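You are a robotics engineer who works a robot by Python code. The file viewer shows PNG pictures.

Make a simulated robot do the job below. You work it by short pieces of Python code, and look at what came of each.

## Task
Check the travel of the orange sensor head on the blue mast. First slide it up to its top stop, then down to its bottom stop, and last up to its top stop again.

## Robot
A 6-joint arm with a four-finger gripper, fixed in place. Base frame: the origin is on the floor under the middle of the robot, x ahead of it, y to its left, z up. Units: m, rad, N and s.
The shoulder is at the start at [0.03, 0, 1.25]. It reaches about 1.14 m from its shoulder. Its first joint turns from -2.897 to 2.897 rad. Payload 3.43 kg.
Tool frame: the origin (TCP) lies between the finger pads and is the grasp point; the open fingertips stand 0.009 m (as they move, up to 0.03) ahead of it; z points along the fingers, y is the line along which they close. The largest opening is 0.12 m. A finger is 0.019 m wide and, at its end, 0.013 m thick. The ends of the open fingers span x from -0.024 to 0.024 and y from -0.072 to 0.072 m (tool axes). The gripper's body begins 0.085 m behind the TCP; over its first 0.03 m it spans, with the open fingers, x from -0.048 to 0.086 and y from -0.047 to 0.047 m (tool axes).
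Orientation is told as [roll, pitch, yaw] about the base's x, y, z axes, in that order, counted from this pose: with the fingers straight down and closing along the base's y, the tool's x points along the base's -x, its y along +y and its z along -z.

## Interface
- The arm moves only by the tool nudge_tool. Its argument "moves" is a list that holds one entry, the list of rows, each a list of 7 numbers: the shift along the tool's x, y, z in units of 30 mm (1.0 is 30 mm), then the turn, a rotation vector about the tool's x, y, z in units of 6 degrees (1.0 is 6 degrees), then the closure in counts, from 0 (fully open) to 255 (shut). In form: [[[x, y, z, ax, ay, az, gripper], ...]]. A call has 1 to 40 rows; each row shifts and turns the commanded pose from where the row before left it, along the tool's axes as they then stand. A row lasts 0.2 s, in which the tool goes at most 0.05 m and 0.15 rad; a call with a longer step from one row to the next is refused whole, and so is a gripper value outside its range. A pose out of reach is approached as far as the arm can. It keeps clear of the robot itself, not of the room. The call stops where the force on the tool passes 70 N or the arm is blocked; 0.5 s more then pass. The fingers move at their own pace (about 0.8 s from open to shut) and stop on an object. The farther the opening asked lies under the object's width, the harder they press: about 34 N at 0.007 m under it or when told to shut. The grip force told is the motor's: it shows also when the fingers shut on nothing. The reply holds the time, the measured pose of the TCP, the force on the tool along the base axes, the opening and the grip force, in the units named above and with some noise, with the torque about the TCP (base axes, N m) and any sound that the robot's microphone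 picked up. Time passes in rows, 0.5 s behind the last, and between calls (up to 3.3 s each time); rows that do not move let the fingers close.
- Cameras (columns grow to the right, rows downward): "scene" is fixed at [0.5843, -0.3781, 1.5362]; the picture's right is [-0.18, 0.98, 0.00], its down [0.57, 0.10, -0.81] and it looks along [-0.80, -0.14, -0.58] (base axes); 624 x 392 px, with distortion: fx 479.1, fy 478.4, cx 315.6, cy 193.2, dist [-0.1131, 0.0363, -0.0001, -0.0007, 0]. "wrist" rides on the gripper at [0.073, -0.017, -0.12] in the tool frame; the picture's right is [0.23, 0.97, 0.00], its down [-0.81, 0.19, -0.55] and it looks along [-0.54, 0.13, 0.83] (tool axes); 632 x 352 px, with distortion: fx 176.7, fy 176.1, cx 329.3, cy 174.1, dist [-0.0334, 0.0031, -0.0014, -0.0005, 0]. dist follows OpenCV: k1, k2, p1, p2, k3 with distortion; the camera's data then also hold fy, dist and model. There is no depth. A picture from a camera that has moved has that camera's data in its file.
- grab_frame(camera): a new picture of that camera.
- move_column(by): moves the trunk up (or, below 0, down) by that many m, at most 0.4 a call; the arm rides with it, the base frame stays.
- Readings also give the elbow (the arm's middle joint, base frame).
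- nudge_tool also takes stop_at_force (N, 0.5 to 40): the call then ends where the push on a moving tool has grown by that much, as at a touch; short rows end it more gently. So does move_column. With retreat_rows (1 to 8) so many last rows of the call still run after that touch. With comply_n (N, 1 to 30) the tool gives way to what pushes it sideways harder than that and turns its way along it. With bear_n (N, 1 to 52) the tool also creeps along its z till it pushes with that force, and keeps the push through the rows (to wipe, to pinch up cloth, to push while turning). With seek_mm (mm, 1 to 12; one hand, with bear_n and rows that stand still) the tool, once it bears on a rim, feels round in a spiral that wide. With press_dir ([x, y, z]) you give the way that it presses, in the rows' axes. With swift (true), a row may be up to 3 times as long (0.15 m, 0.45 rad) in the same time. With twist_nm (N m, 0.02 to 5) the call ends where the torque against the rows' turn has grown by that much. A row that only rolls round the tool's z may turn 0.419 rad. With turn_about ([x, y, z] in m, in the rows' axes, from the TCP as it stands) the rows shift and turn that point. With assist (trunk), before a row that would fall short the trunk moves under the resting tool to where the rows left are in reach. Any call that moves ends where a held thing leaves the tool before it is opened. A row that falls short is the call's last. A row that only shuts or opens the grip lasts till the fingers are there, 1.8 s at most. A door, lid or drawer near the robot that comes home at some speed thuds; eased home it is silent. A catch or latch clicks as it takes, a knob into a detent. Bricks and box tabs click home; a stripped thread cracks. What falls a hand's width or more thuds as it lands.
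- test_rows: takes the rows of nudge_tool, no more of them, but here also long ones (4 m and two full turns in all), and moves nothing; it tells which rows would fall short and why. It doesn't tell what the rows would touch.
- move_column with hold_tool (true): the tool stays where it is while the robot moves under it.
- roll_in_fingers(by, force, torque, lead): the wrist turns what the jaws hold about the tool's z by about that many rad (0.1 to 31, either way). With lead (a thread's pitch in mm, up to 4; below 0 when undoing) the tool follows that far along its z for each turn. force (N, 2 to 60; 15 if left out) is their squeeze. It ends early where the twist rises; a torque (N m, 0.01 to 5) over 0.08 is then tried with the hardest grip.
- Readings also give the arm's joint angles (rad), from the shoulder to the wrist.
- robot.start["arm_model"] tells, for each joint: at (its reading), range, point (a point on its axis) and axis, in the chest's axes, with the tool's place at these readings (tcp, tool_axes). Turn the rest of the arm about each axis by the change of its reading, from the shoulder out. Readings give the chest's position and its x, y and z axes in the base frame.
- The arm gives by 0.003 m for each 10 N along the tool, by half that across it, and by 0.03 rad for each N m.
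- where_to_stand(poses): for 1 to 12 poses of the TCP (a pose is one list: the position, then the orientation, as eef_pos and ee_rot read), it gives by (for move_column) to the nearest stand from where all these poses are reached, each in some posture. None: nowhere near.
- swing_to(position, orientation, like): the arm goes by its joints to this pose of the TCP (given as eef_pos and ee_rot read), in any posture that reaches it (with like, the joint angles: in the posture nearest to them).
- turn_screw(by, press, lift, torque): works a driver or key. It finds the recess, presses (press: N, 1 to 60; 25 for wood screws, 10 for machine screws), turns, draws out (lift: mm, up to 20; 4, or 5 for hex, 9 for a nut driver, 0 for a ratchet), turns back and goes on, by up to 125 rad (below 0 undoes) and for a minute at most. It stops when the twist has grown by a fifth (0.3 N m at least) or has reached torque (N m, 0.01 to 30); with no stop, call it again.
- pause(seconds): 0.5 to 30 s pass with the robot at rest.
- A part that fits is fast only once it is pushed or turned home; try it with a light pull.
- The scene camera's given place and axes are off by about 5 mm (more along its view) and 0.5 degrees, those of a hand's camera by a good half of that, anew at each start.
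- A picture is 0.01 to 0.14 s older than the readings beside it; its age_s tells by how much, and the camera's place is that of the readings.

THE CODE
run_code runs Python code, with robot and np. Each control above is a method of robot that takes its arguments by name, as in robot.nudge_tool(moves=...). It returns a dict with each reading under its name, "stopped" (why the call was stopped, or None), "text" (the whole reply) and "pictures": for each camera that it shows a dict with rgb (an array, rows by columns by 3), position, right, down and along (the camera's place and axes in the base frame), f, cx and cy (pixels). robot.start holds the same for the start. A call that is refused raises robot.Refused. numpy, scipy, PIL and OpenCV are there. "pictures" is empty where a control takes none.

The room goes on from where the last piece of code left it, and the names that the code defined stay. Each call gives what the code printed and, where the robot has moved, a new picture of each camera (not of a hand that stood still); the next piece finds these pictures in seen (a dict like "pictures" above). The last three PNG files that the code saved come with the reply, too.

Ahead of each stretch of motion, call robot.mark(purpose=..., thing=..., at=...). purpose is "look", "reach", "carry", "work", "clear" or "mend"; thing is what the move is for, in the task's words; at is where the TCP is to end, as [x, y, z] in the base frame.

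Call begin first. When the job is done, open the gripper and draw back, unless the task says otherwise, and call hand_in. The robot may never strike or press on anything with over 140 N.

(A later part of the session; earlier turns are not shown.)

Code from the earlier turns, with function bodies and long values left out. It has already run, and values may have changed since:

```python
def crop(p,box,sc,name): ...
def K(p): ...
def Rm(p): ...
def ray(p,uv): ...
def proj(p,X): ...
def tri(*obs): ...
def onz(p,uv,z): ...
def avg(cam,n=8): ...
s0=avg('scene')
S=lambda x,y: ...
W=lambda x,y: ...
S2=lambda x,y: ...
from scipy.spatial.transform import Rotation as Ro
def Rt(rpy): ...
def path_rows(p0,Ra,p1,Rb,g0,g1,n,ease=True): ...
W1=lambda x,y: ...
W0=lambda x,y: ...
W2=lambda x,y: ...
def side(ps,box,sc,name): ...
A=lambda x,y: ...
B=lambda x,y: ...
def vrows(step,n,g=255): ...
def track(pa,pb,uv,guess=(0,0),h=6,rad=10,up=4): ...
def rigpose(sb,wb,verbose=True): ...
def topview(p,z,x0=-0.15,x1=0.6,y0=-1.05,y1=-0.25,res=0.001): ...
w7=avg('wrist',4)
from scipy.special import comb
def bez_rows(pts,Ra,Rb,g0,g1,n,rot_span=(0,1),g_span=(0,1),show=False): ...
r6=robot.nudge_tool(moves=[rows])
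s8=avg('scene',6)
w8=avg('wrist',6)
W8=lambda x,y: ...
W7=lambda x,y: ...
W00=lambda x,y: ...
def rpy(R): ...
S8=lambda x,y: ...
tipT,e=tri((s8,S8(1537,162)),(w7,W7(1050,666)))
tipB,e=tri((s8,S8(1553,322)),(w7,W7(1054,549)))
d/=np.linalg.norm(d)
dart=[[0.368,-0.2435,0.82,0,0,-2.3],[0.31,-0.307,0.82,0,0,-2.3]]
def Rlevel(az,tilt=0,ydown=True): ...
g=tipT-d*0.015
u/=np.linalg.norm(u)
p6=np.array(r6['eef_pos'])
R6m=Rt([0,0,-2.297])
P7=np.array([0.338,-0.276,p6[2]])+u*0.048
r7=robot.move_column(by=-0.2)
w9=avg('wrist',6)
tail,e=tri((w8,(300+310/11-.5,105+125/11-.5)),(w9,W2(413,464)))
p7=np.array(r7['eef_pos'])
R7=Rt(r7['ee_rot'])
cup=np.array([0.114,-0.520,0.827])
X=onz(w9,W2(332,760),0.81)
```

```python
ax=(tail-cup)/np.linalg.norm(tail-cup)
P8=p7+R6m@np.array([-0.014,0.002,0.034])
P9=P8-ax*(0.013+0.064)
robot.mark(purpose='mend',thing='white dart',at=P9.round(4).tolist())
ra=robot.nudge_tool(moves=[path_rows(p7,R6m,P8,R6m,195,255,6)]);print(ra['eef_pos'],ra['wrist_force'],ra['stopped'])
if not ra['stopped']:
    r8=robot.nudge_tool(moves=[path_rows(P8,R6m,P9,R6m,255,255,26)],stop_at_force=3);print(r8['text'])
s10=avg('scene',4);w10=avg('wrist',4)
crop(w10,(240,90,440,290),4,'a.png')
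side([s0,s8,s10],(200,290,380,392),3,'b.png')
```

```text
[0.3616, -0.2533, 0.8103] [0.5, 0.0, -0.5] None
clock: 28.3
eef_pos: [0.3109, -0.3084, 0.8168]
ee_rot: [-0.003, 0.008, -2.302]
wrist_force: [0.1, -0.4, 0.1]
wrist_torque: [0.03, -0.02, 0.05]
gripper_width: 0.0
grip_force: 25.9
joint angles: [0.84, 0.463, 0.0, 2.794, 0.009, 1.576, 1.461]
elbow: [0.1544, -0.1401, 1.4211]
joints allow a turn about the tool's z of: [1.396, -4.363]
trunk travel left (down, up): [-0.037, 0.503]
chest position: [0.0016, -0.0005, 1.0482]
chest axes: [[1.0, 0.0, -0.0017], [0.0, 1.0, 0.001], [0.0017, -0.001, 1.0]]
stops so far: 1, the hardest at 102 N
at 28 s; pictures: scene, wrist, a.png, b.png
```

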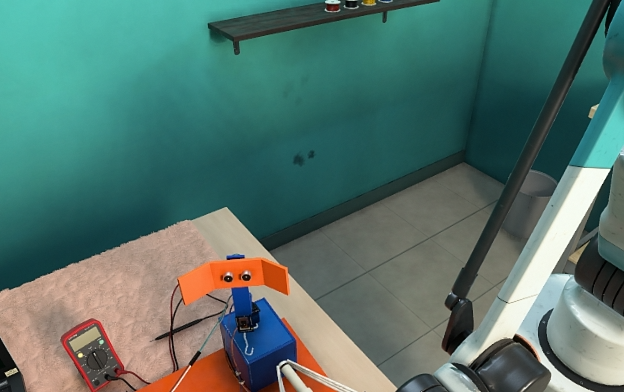

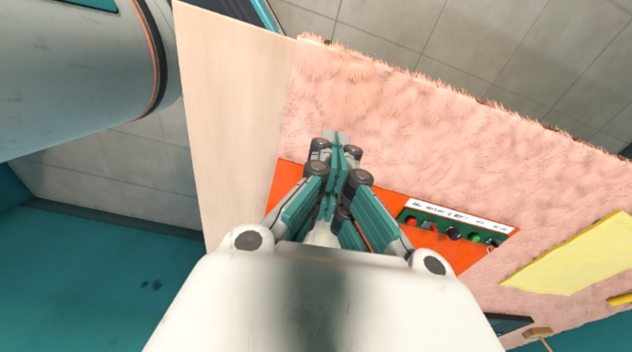

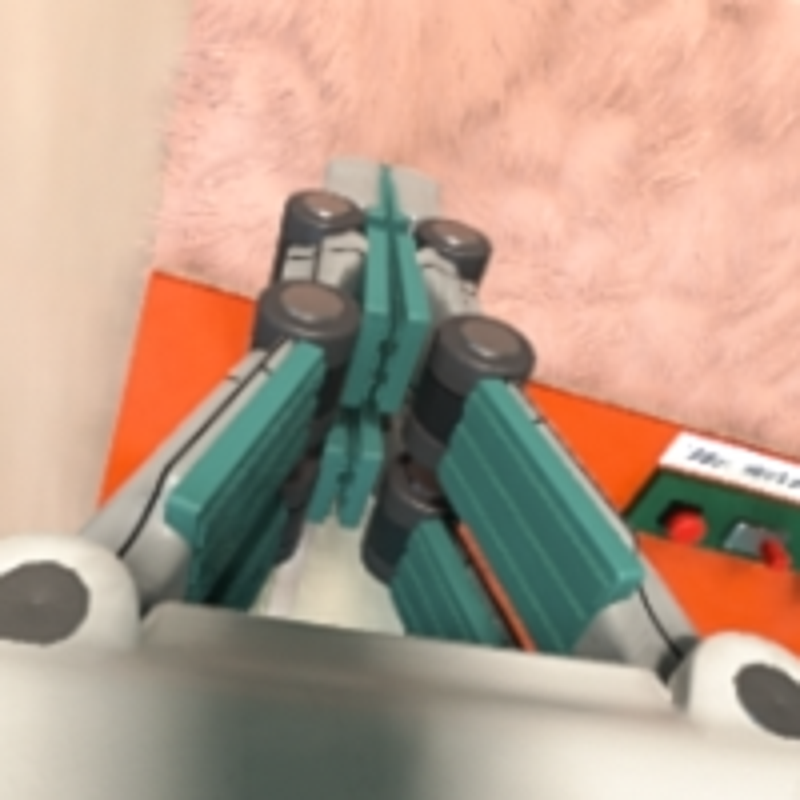

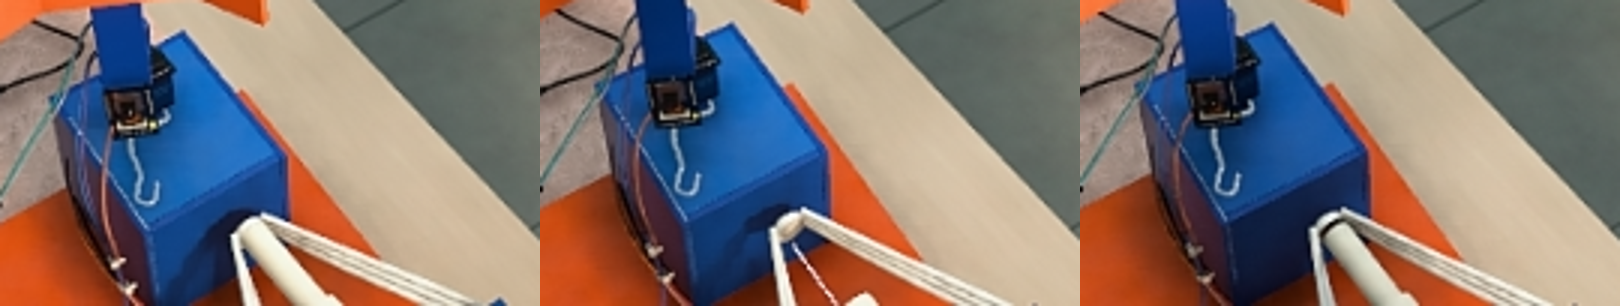

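```python
side([s0,s10],(265,345,320,392),14,'a.png')
p8=np.array(r8['eef_pos']);R8=Rt([-0.002,0.004,-2.299])
RL=Rlevel(np.radians(198))
zc=(tipT[2]+tipB[2])/2-0.001
G=np.array([*(tipT-d*0.02)[:2],zc])
P10=G-RL[:,2]*0.075
print(P10)
rows=bez_rows([p8,p8+u*0.025+[0,0,0.02],p8+[0.0,0,0.17],[0.24,-0.44,1.03],P10],R8,RL,255,90,26,rot_span=(0.22,1),g_span=(0.4,0.9),show=True)
print(np.abs(np.array(rows)).max(0))
print(robot.test_rows(moves=[rows])['text'])
```

```text
[ 0.16489549 -0.50436972  1.01965   ]
1 [ 0.312 -0.308  0.818] [ 0.  0. -1.]
2 [ 0.313 -0.306  0.821] [ 0.  0. -1.]
3 [ 0.315 -0.304  0.827] [ 0.  0. -1.]
4 [ 0.316 -0.303  0.836] [ 0.  0. -1.]
5 [ 0.316 -0.303  0.848] [ 0.  0. -1.]
6 [ 0.315 -0.305  0.861] [ 0.  0. -1.]
7 [ 0.313 -0.309  0.876] [-0.01  0.01 -1.  ]
8 [ 0.31  -0.314  0.893] [-0.05  0.01 -1.  ]
9 [ 0.306 -0.322  0.91 ] [-0.1   0.02 -0.99]
10 [ 0.3   -0.331  0.927] [-0.17  0.03 -0.99]
11 [ 0.293 -0.342  0.943] [-0.25  0.04 -0.97]
12 [ 0.284 -0.355  0.959] [-0.35  0.04 -0.94]
13 [ 0.275 -0.37   0.973] [-0.45  0.04 -0.89]
14 [ 0.264 -0.385  0.985] [-0.55  0.03 -0.84]
15 [ 0.253 -0.401  0.996] [-0.65  0.02 -0.76]
16 [ 0.242 -0.417  1.004] [-0.74 -0.01 -0.68]
17 [ 0.23  -0.432  1.01 ] [-0.81 -0.04 -0.58]
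18 [ 0.219 -0.447  1.015] [-0.87 -0.08 -0.48]
19 [ 0.208 -0.46   1.018] [-0.92 -0.12 -0.38]
20 [ 0.198 -0.472  1.02 ] [-0.94 -0.16 -0.29]
21 [ 0.188 -0.482  1.021] [-0.96 -0.2  -0.21]
22 [ 0.18  -0.49   1.021] [-0.96 -0.24 -0.13]
23 [ 0.174 -0.496  1.021] [-0.96 -0.27 -0.08]
24 [ 0.169 -0.501  1.02 ] [-0.96 -0.29 -0.03]
25 [ 0.166 -0.503  1.02 ] [-0.95 -0.3  -0.01]
26 [ 0.165 -0.504  1.02 ] [-0.95 -0.31  0.  ]
[  0.68077686   0.25884445   0.56053679   1.04333225   0.6016038
   0.59623325 255.        ]
would fall short: row 15, 16, 17, 18, 19, 20, 21 (row 15: joint 5 at its end (1 is at the shoulder); short by 0.007 m and 0.052 rad; another posture of the arm reaches the last pose; with assist the robot looks for a place from which the rows are in reach)
at 28 s; pictures: scene, wrist, a.png
```

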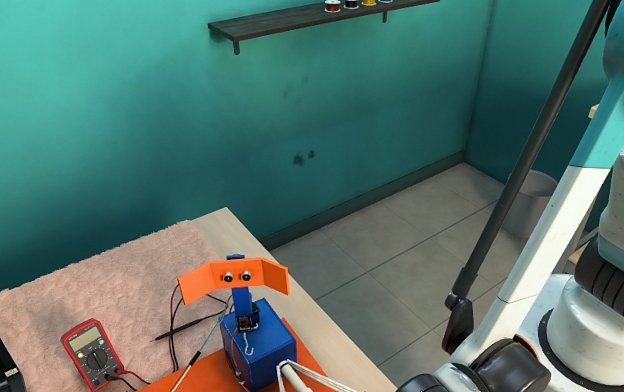

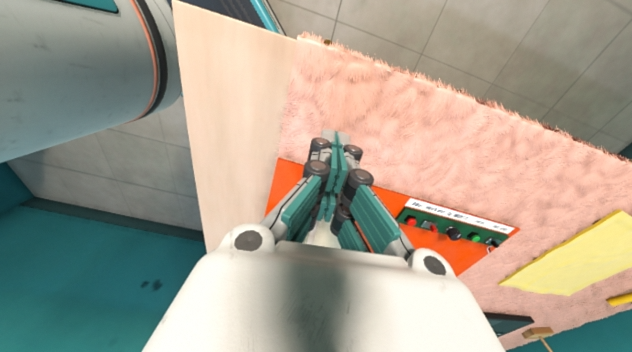

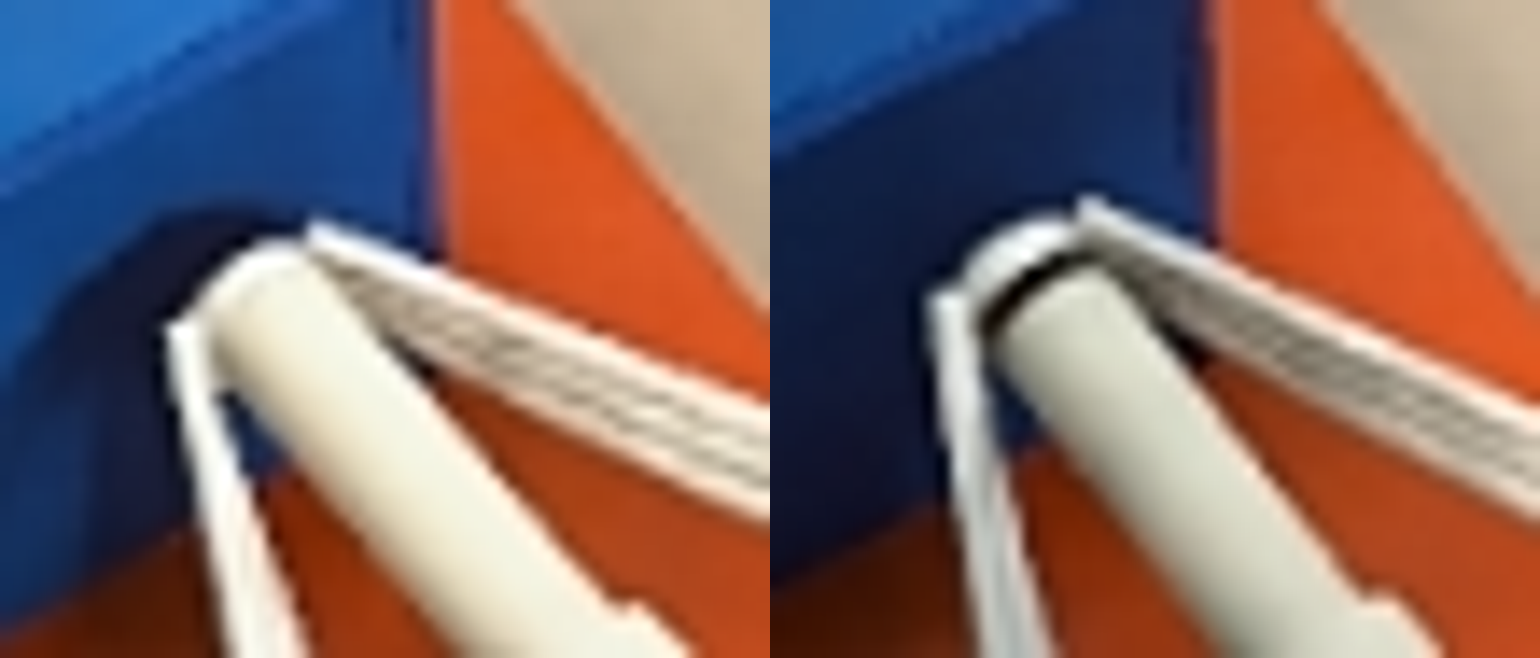

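```python
robot.mark(purpose='mend',thing='white dart',at=(p8-ax*0.005).round(4).tolist())
r9=robot.nudge_tool(moves=[path_rows(p8,R8,p8-ax*0.005,R8,255,255,5,ease=False)],stop_at_force=2.5);print(r9['text'])
s11=avg('scene',4);side([s0,s11],(265,345,320,392),10,'a.png')
def fn_rows(pts,Rf,g0,g1,n,g_span=(0,1),show=False):
    pts=np.array(pts,float);k=len(pts)-1
    tt=np.linspace(0,1,400);C=sum(comb(k,i)*((1-tt)**(k-i)*tt**i)[:,None]*pts[i] for i in range(k+1))
    L=np.r_[0,np.cumsum(np.linalg.norm(np.diff(C,axis=0),axis=1))];L/=L[-1]
    rows=[];pp=pts[0];Rp=Rf(0)
    for i in range(1,n+1):
        t=i/n;p=np.array([np.interp(E(t,(0,1)),L,C[:,j]) for j in range(3)]);R=Rf(t)
        rows.append([float(x) for x in [*(Rp.T@(p-pp)/0.03),*(Ro.from_matrix(Rp.T@R).as_rotvec()/np.radians(6)),round(g0+(g1-g0)*E(t,g_span))]])
        if show: print(i,p.round(3),R[:,2].round(2))
        pp,Rp=p,R
    return rows
E=lambda t,sp:(1-np.cos(np.pi*np.clip((t-sp[0])/(sp[1]-sp[0]),0,1)))/2
p9=np.array(r9['eef_pos']);e0=np.array([-0.002,0.004,-2.299]);e1=rpy(RL)
Rf=lambda t:Rt(e0+(e1-e0)*np.array([E(t,(0.28,1)),E(t,(0.2,1)),E(t,(0.15,0.8))]))
rows=fn_rows([p9,p9+u*0.025+[0,0,0.02],p9+[0.0,0,0.17],[0.24,-0.46,1.03],P10],Rf,255,90,28,g_span=(0.4,0.9))
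print(np.linalg.norm(np.array(rows)[:,3:6],axis=1).max()*np.radians(6))
print(robot.test_rows(moves=[rows])['text'])
```

```text
clock: 29.6
eef_pos: [0.3054, -0.3136, 0.8165]
ee_rot: [-0.003, 0.008, -2.302]
wrist_force: [0.2, 0.0, 0.1]
wrist_torque: [-0.01, 0.01, 0.0]
gripper_width: 0.0
grip_force: 25.5
joint angles: [0.853, 0.463, 0.0, 2.794, 0.009, 1.576, 1.447]
elbow: [0.1515, -0.1431, 1.4243]
joints allow a turn about the tool's z of: [1.571, -4.363]
trunk travel left (down, up): [-0.037, 0.503]
chest position: [0.0015, -0.0005, 1.0482]
chest axes: [[1.0, 0.0, -0.0016], [0.0, 1.0, 0.001], [0.0016, -0.001, 1.0]]
stops so far: 1, the hardest at 102 N
0.14168524818815292
every row is in reach
at 30 s; pictures: scene, wrist, a.png
```

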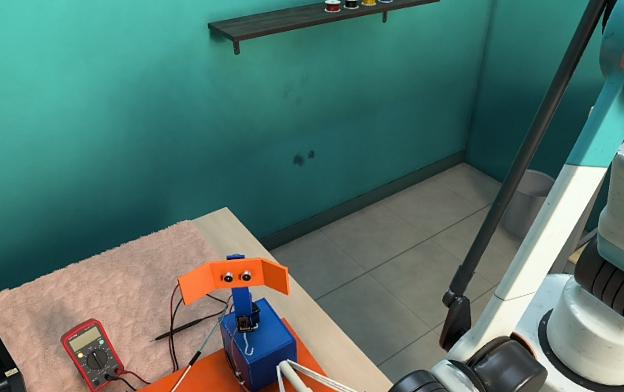

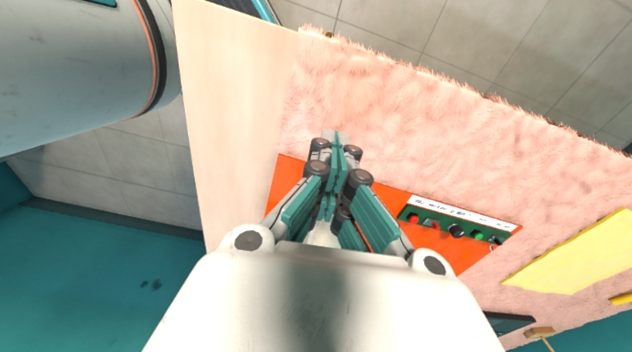

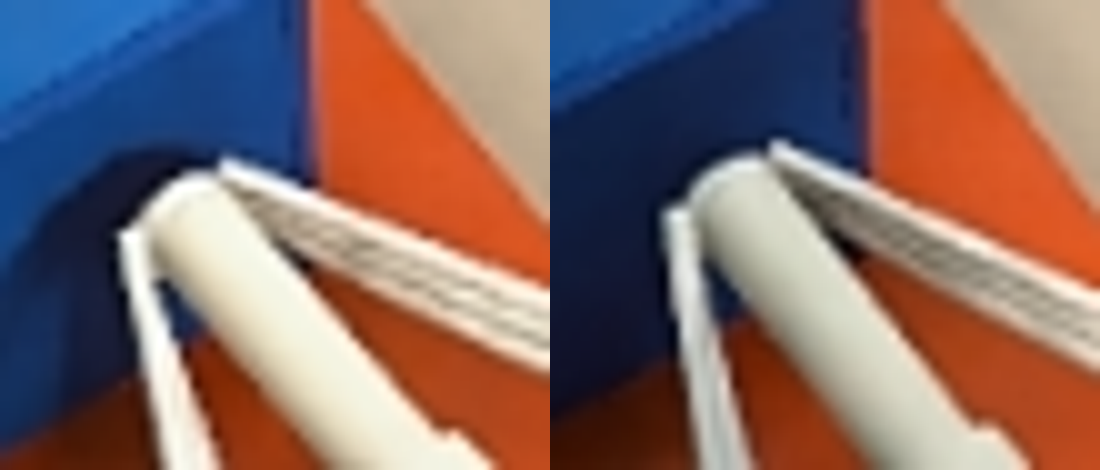

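```python
robot.mark(purpose='reach',thing='orange sensor head',at=P10.round(4).tolist())
r10=robot.nudge_tool(moves=[rows]);print(r10['text'])
s12=avg('scene',4);w12=avg('wrist',6)
crop(w12,(200,60,560,280),4,'a.png')
crop(s12,(150,210,400,392),4,'b.png')
```

```text
clock: 35.7
eef_pos: [0.1658, -0.504, 1.0206]
ee_rot: [-1.568, 0.001, -1.254]
wrist_force: [0.9, 0.1, 0.0]
wrist_torque: [-0.03, -0.04, -0.02]
gripper_width: 0.076
grip_force: 0.0
joint angles: [0.864, 0.731, 0.0, 2.642, -1.567, 1.962, 0.003]
elbow: [0.2136, -0.2118, 1.3605]
joints allow a turn about the tool's z of: [2.967, -2.967]
trunk travel left (down, up): [-0.037, 0.503]
chest position: [0.0016, -0.0024, 1.0499]
chest axes: [[1.0, 0.0, -0.0019], [0.0, 1.0, 0.0017], [0.0019, -0.0017, 1.0]]
stops so far: 1, the hardest at 102 N
at 36 s; pictures: scene, wrist, a.png, b.png
```

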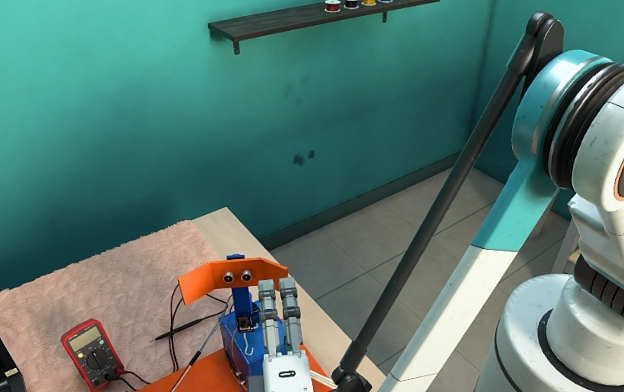

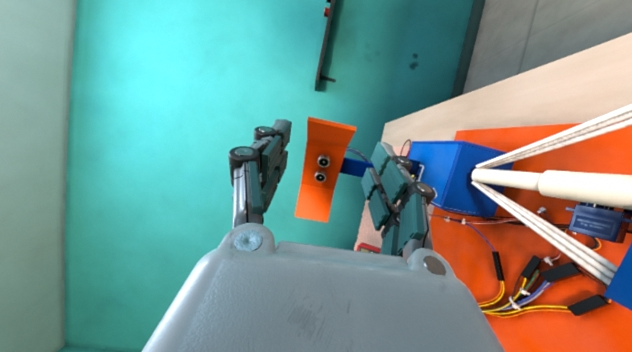

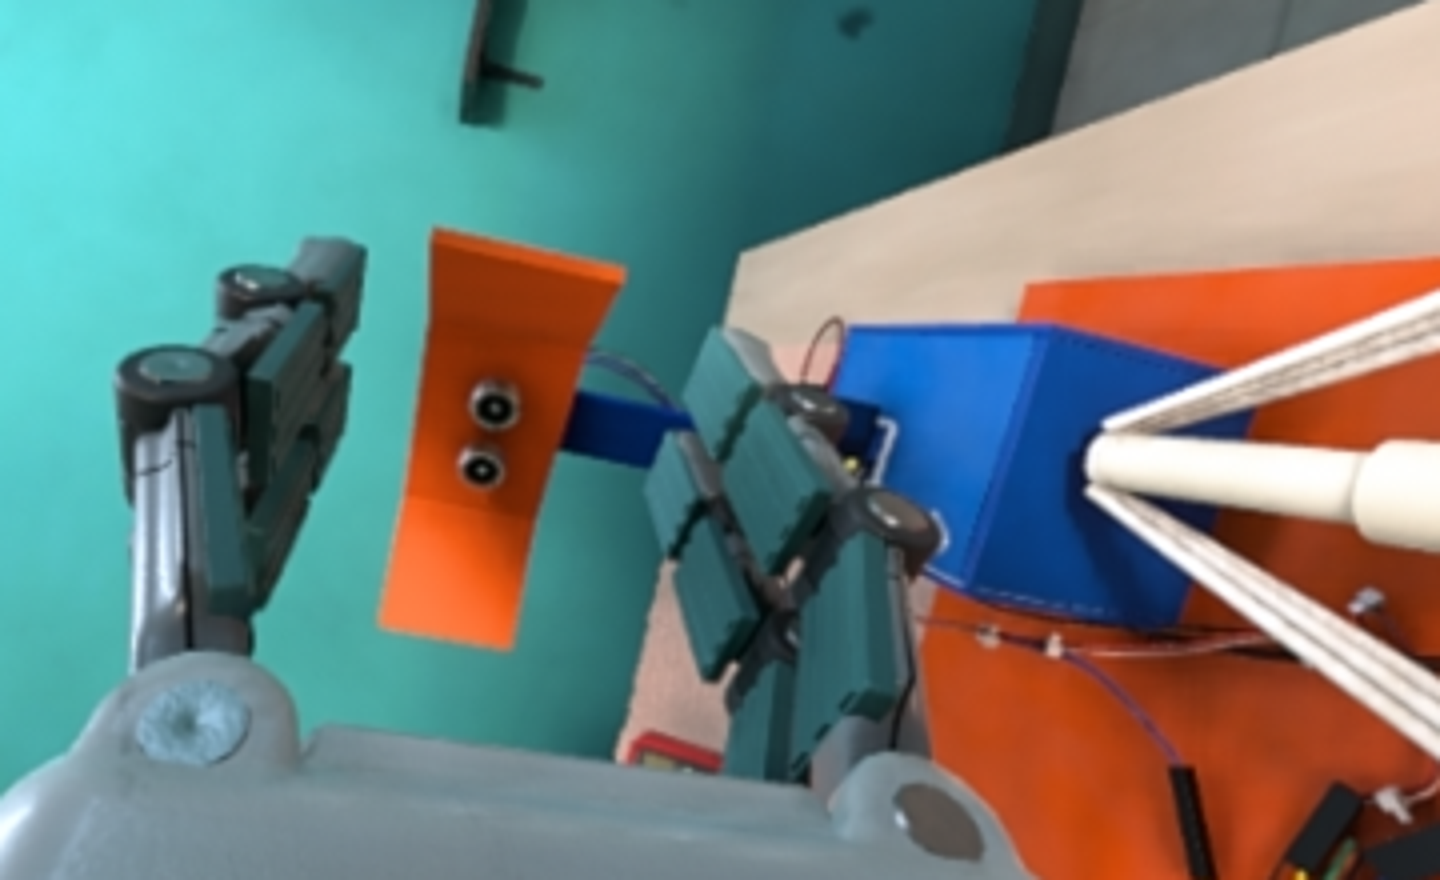

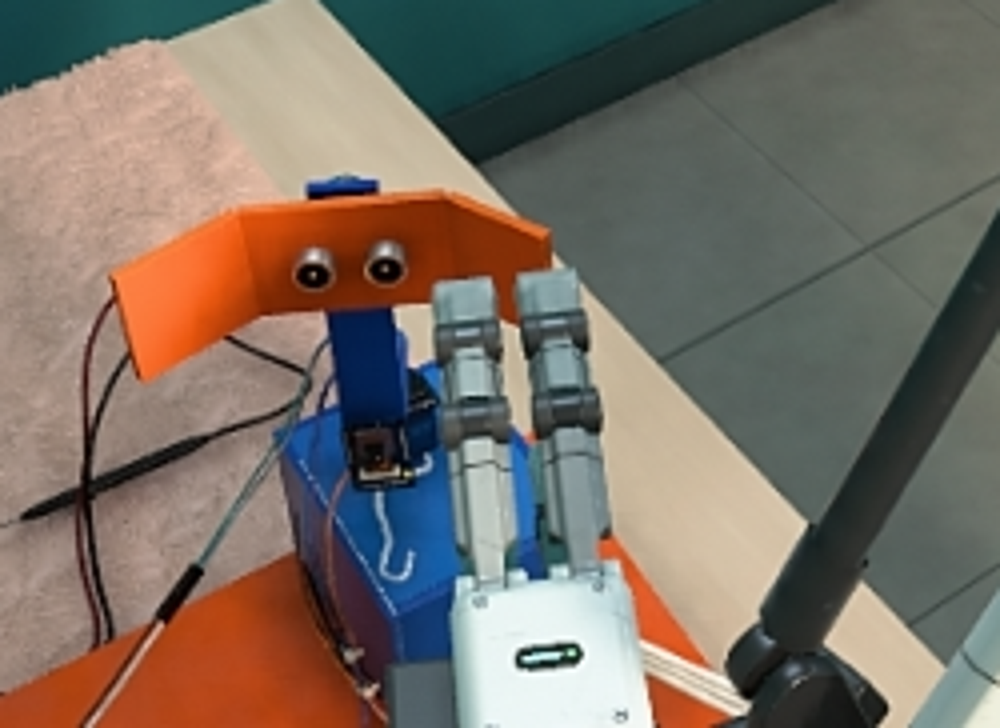

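```python
W12=lambda x,y:(200+(x+.5)/4-.5,60+(y+.5)/4-.5)
p10=np.array(r10['eef_pos']);R10=Rt(r10['ee_rot'])
pts={}
for nme,obs in dict(tipT=[(s8,S8(1537,162)),(w12,W12(433,235)),(w7,W7(1050,666))],tipB=[(s8,S8(1553,322)),(w12,W12(626,276)),(w7,W7(1054,549))],
  rootT=[(s8,S8(1386,112)),(w12,W12(429,325)),(w7,W7(1008,835))],rootB=[(s8,S8(1404,263)),(w12,W12(586,355))],
  canR=[(s8,S8(1297,215)),(w12,W12(494,408))],canL=[(s8,S8(1187,223)),(w12,W12(482,469))],LtipT=[(s8,S8(888,228)),(w12,W12(378,627))],LtipB=[(s8,S8(932,385)),(w12,W12(511,651))]).items():
    X,e=tri(*obs);pts[nme]=X;print(nme,X,e,'tool',(R10.T@(X-p10)).round(4))
for y in (-.038,.038):
  for x in (.024,-.024):
    X=p10+R10@np.array([x,y,.024]); print(x,y,(proj(w12,X)[0]-[200,60]+.5)*4)
```

```text
tipT [ 0.1003 -0.5096  1.0461] [array([-1., -0.]), array([-0.5, -0.4]), array([-0.4, -1.9])] tool [ 0.0151 -0.0257  0.0639]
tipB [ 0.103  -0.5067  0.9944] [array([-0.9, -0.7]), array([0.2, 0. ]), array([ 0.3, -1.6])] tool [0.017  0.026  0.0606]
rootT [ 0.0871 -0.5509  1.0435] [array([-0.8, -0.1]), array([-0. , -0.9]), array([ 0.6, -0.8])] tool [-0.02   -0.0232  0.0893]
rootB [ 0.0902 -0.5476  0.9932] [array([-0. ,  0.1]), array([-0. , -0.1])] tool [-0.0179  0.0271  0.0855]
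canR [ 0.1003 -0.5705  1.0173] [array([ 0.3, -0.3]), array([0.1, 0.4])] tool [-0.0428  0.003   0.083 ]
canL [ 0.1059 -0.5975  1.0156] [array([ 0.5, -0.6]), array([0.2, 0.7])] tool [-0.0702  0.0047  0.0861]
LtipT [ 0.1441 -0.6573  1.041 ] [array([ 0.4, -0.6]), array([0.2, 0.7])] tool [-0.1389 -0.0207  0.0683]
LtipB [ 0.1469 -0.654   0.9892] [array([ 0.5, -0.9]), array([0.4, 0.9])] tool [-0.1367  0.0311  0.0648]
0.024 -0.038 [357.12183646 232.64718554]
-0.024 -0.038 [335.13096005 430.76544653]
0.024 0.038 [712.00974074 315.19494477]
-0.024 0.038 [640.12627411 490.84225155]
at 36 s; pictures: none, as the robot has not moved
```

```python
P11=p10+RL@np.array([0.003,0,0.063])
robot.mark(purpose='reach',thing='orange sensor head',at=P11.round(4).tolist())
rows=fn_rows([p10,P11],lambda t:RL,90,130,10,g_span=(0.3,1))
r11=robot.nudge_tool(moves=[rows]);print(r11['text'])
s13=avg('scene',4);w13=avg('wrist',6)
crop(w13,(200,60,560,280),4,'a.png')
crop(s13,(150,210,400,392),4,'b.png')
```

```text
clock: 38.0
eef_pos: [0.1047, -0.5216, 1.0192]
ee_rot: [-1.572, 0.006, -1.257]
wrist_force: [0.3, 0.7, 0.4]
wrist_torque: [0.02, 0.04, -0.03]
gripper_width: 0.0594
grip_force: 0.0
joint angles: [0.972, 0.707, 0.0, 2.686, -1.571, 1.855, -0.003]
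elbow: [0.1816, -0.2247, 1.3647]
joints allow a turn about the tool's z of: [2.967, -2.967]
trunk travel left (down, up): [-0.037, 0.503]
chest position: [0.0013, -0.0025, 1.0499]
chest axes: [[1.0, 0.0, -0.0016], [0.0, 1.0, 0.0018], [0.0016, -0.0018, 1.0]]
stops so far: 1, the hardest at 102 N
at 38 s; pictures: scene, wrist, a.png, b.png
```

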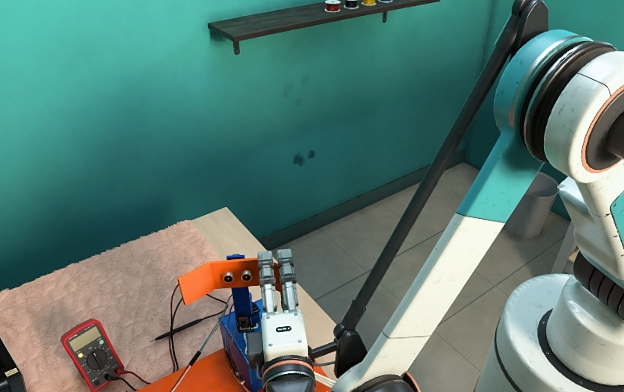

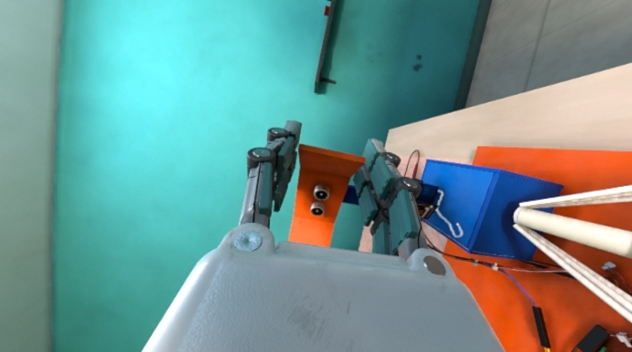

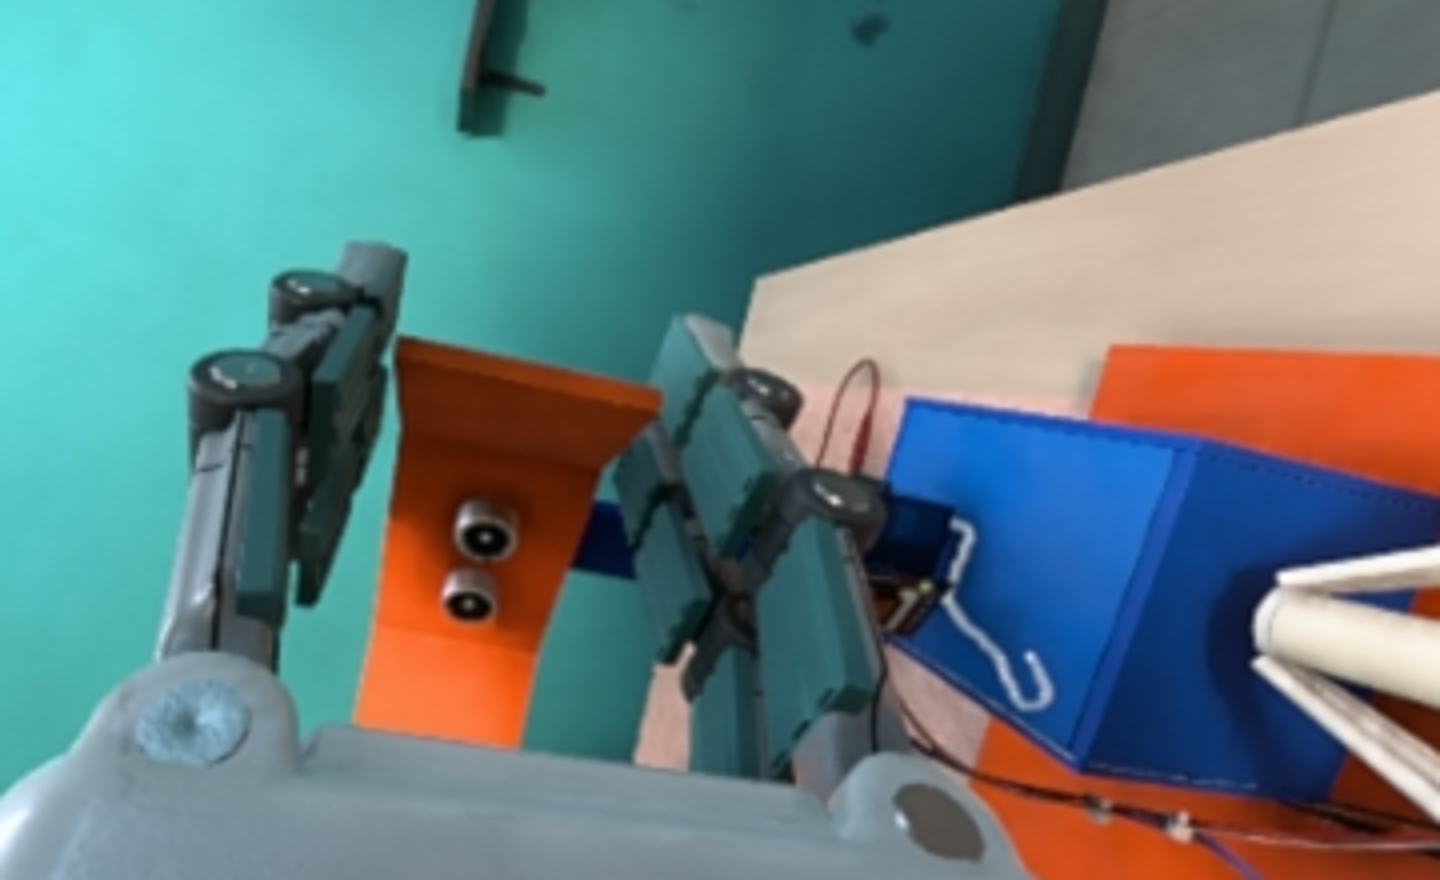

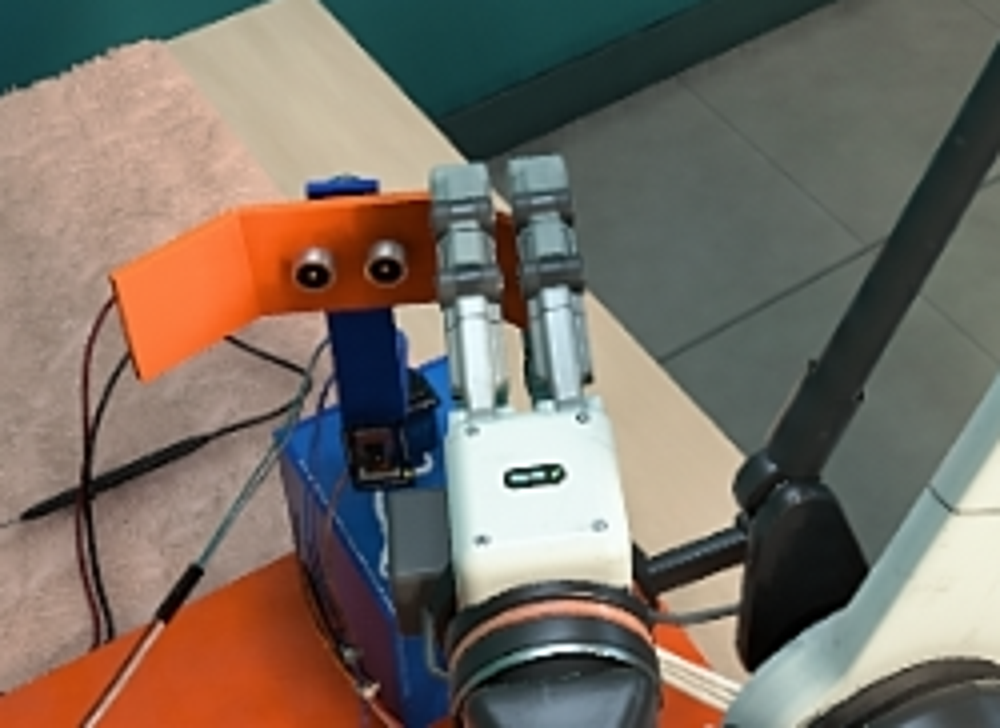

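```python
Rg=RL
def status(r):
    sb=avg('scene',4);wb=avg('wrist',4)
    z=r['eef_pos'][2]
    def dz(uv,X,guess,h=6):
        g=proj(sb,X+[0,0,guess])[0]-proj(sb,X)[0]
        u2,v=track(s13,sb,np.array(uv),g,h=h,rad=10)
        zs=np.arange(-0.1,0.1,0.0002);pr=proj(sb,X+zs[:,None]*np.array([0,0,1]))-proj(sb,X)[0]
        k=np.argmin(np.linalg.norm(pr-(u2-uv),axis=1));return round(zs[k]*1000,1),(u2-uv-pr[k]).round(1),round(v,2)
    print('tool dz',round((z-1.0192)*1000,1),'head',dz((228,278),pts['canL'],z-1.0192),'box',dz((222,321),np.array([0.057,-0.652,0.843]),0),'hook',dz((243,348),np.array([0.09,-0.59,0.843]),0))
    side([s13,sb],(165,215,315,392),5,'a.png');crop(wb,(200,60,560,280),3,'b.png')
    return sb,wb
robot.mark(purpose='work',thing='orange sensor head',at=[0.105,-0.522,1.04])
r12=robot.nudge_tool(moves=[vrows(0.001,20,130)],stop_at_force=3.5);print(r12['text'])
s14,w14=status(r12)
```

```text
clock: 42.5
eef_pos: [0.1063, -0.5216, 1.038]
ee_rot: [-1.569, 0.007, -1.256]
wrist_force: [-0.1, 0.7, -1.5]
wrist_torque: [0.03, -0.02, 0.0]
gripper_width: 0.0602
grip_force: 1.3
joint angles: [0.969, 0.658, 0.0, 2.642, -1.569, 1.859, -0.003]
elbow: [0.1741, -0.2101, 1.3793]
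joints allow a turn about the tool's z of: [2.967, -2.967]
trunk travel left (down, up): [-0.037, 0.503]
chest position: [0.0014, -0.0025, 1.0499]
chest axes: [[1.0, 0.0, -0.0017], [0.0, 1.0, 0.0018], [0.0017, -0.0018, 1.0]]
stops so far: 1, the hardest at 102 N
tool dz 18.8 head (np.float64(17.2), array([ 0.5, -0.1]), 0.97) box (np.float64(0.0), array([0., 0.]), 0.99) hook (np.float64(0.6), array([ 0., -0.]), 0.88)
at 43 s; pictures: scene, wrist, a.png, b.png
```

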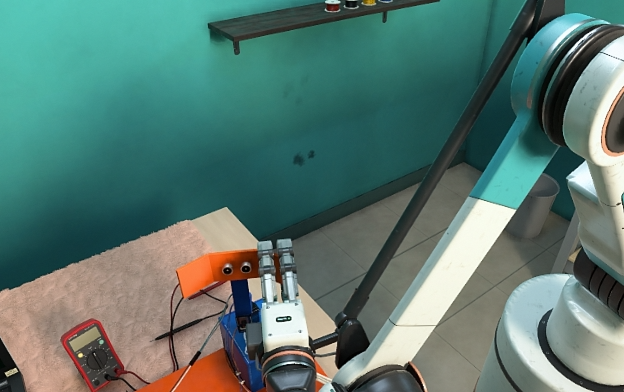

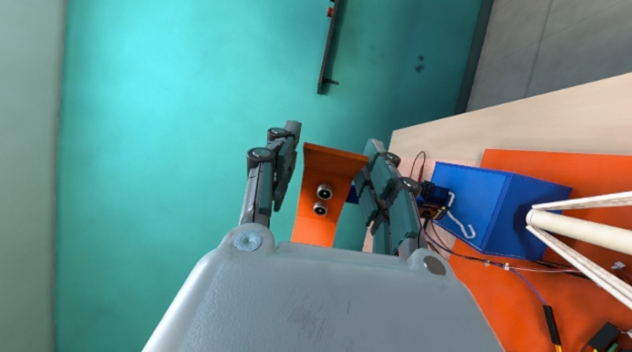

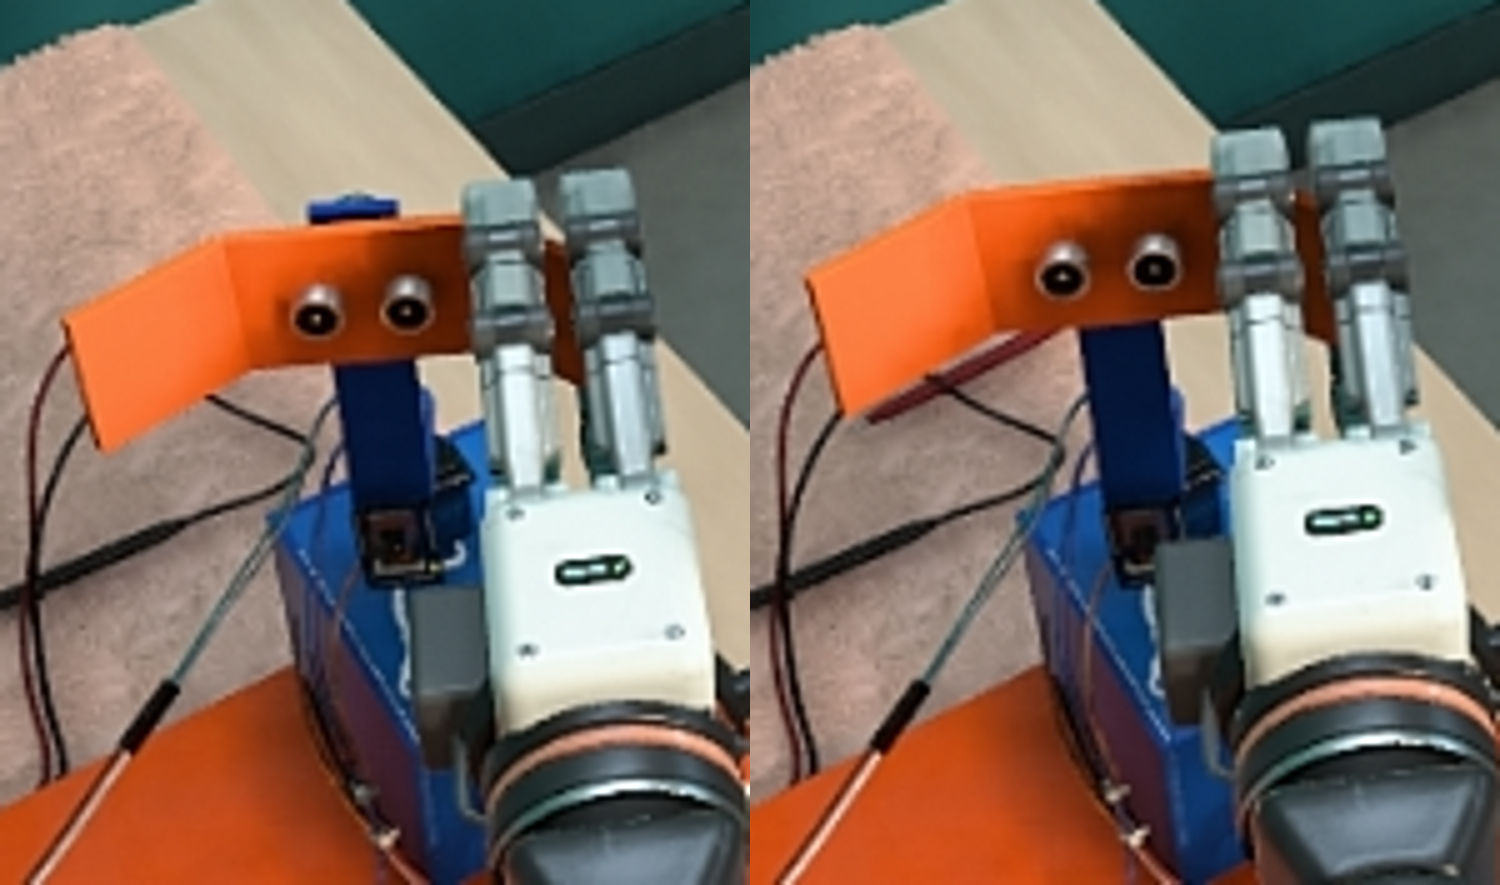

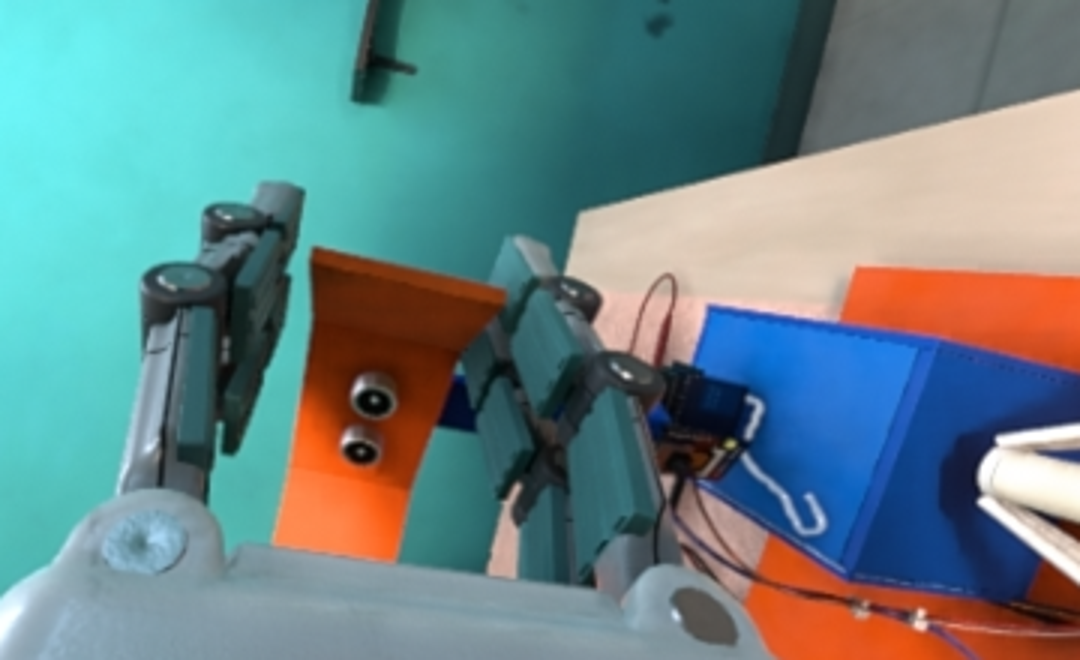

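```python
robot.mark(purpose='work',thing='orange sensor head',at=[0.106,-0.522,1.058])
r13=robot.nudge_tool(moves=[vrows(0.001,20,130)],stop_at_force=3);print(r13['text'])
s15,w15=status(r13)
```

```text
clock: 43.7
eef_pos: [0.1066, -0.5216, 1.0382]
ee_rot: [-1.57, 0.009, -1.256]
wrist_force: [0.3, -0.1, -0.3]
wrist_torque: [0.04, -0.02, 0.0]
gripper_width: 0.0597
grip_force: 0.1
joint angles: [0.969, 0.656, 0.0, 2.641, -1.567, 1.859, -0.007]
elbow: [0.1759, -0.2107, 1.3787]
joints allow a turn about the tool's z of: [2.967, -2.967]
trunk travel left (down, up): [-0.036, 0.504]
chest position: [0.0014, -0.0024, 1.0499]
chest axes: [[1.0, 0.0, -0.0017], [0.0, 1.0, 0.0017], [0.0017, -0.0017, 1.0]]
stops so far: 1, the hardest at 102 N
stopped in row 3: the force on the tool changed by as much as was asked; the commanded pose now lies on the row's line, as far along as the tool got
tool dz 19.0 head (np.float64(18.2), array([ 0.4, -0.1]), 0.97) box (np.float64(0.8), array([-0.2,  0. ]), 0.96) hook (np.float64(1.4), array([-0.2, -0. ]), 0.85)
at 44 s; pictures: scene, wrist, a.png, b.png
```

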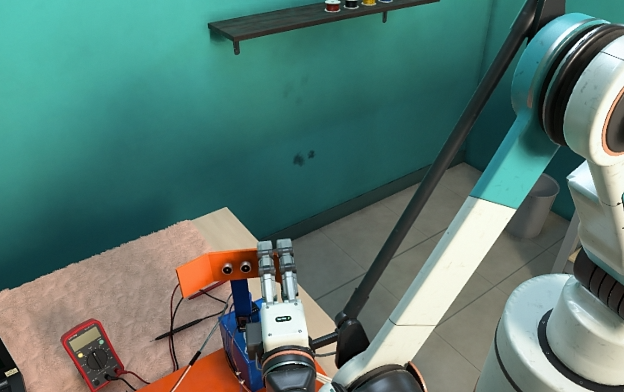

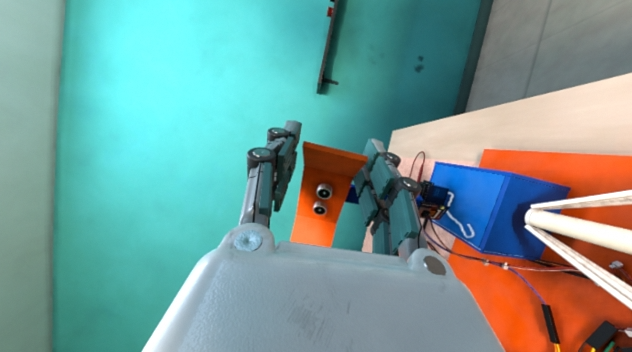

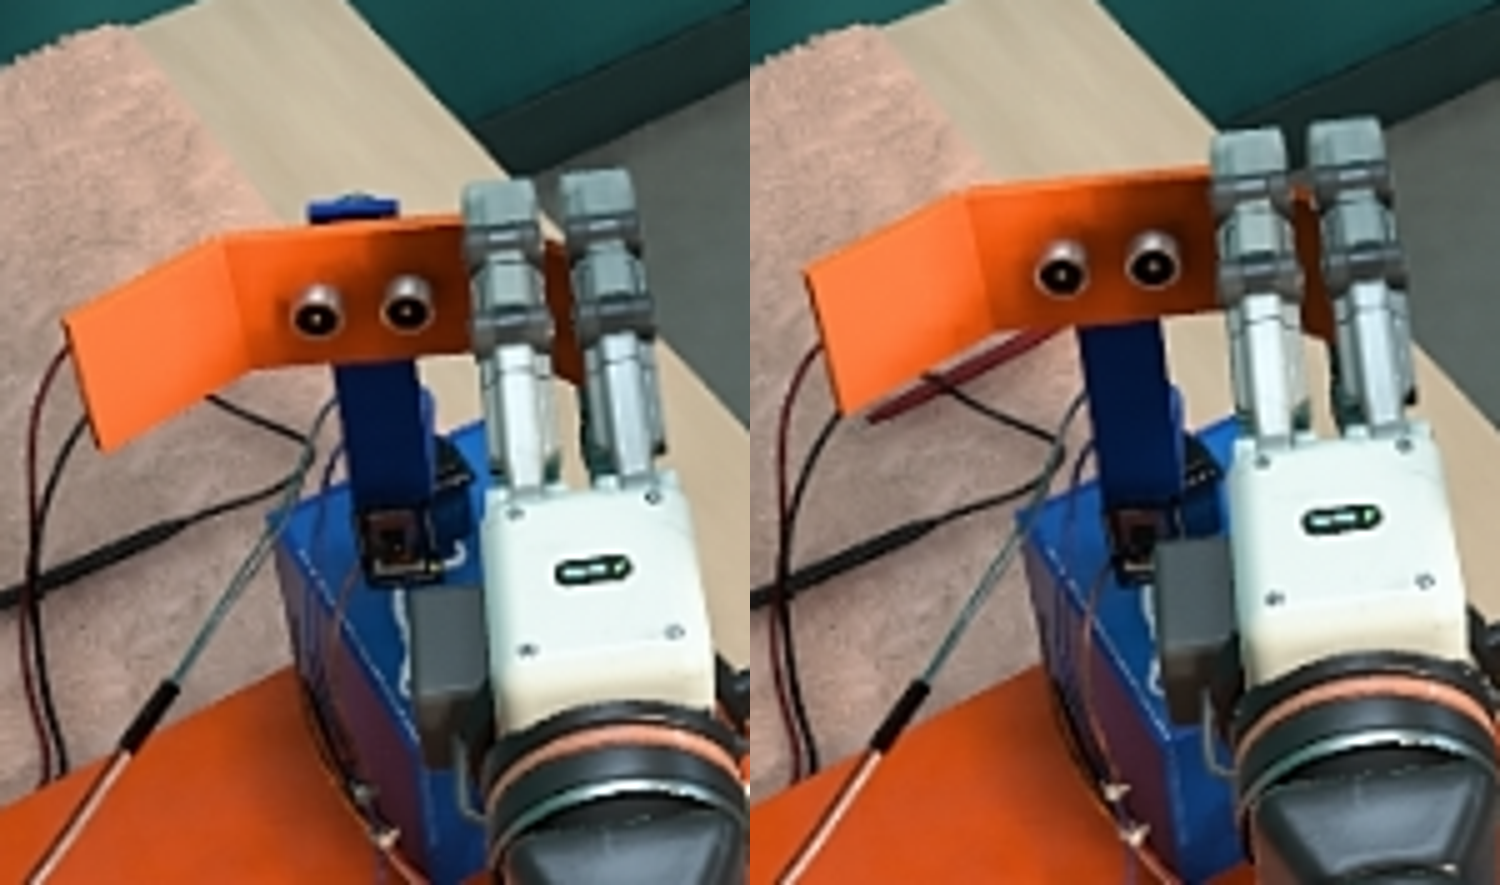

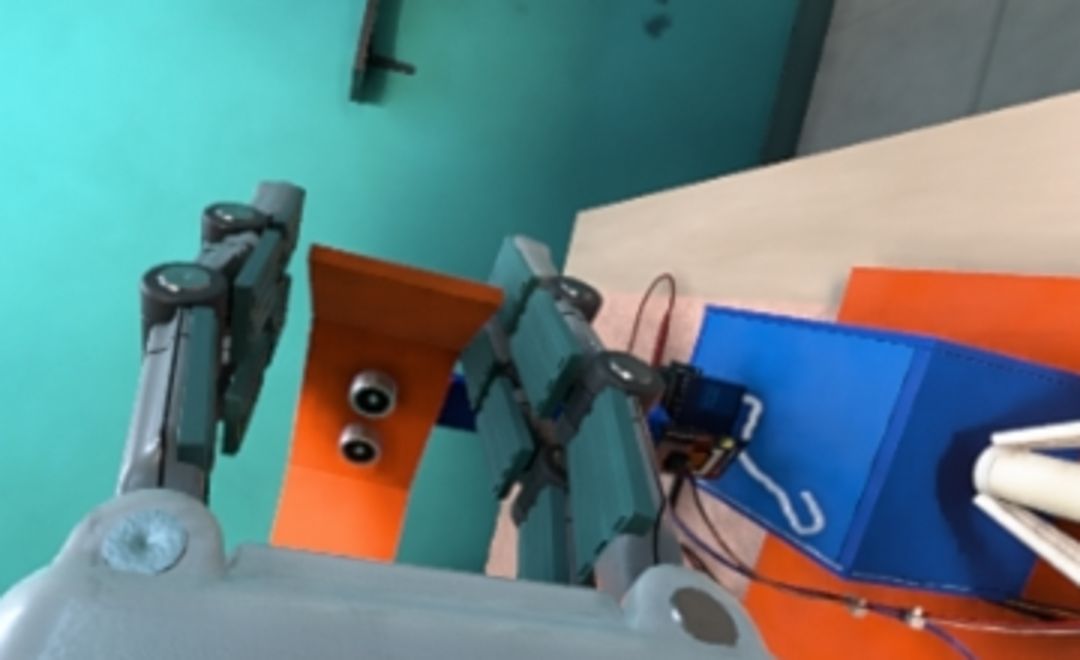

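```python
robot.mark(purpose='work',thing='orange sensor head',at=[0.106,-0.522,1.042])
r14=robot.nudge_tool(moves=[vrows(0.0007,6,130)],stop_at_force=9);print(r14['text'])
s16,w16=status(r14)
```

```text
clock: 45.2
eef_pos: [0.1067, -0.5203, 1.0437]
ee_rot: [-1.565, 0.006, -1.256]
wrist_force: [1.3, 0.4, -3.5]
wrist_torque: [0.11, -0.1, 0.05]
gripper_width: 0.0605
grip_force: 2.5
joint angles: [0.969, 0.646, 0.0, 2.63, -1.564, 1.859, -0.002]
elbow: [0.1731, -0.2077, 1.3815]
joints allow a turn about the tool's z of: [2.967, -2.967]
trunk travel left (down, up): [-0.036, 0.504]
chest position: [0.0014, -0.0026, 1.0499]
chest axes: [[1.0, 0.0, -0.0017], [0.0, 1.0, 0.0019], [0.0017, -0.0019, 1.0]]
stops so far: 1, the hardest at 102 N
tool dz 24.5 head (np.float64(25.8), array([ 0.9, -0.2]), 0.91) box (np.float64(3.2), array([-0.5,  0.1]), 0.89) hook (np.float64(7.2), array([-0.1,  0.1]), 0.81)
at 45 s; pictures: scene, wrist, a.png, b.png
```

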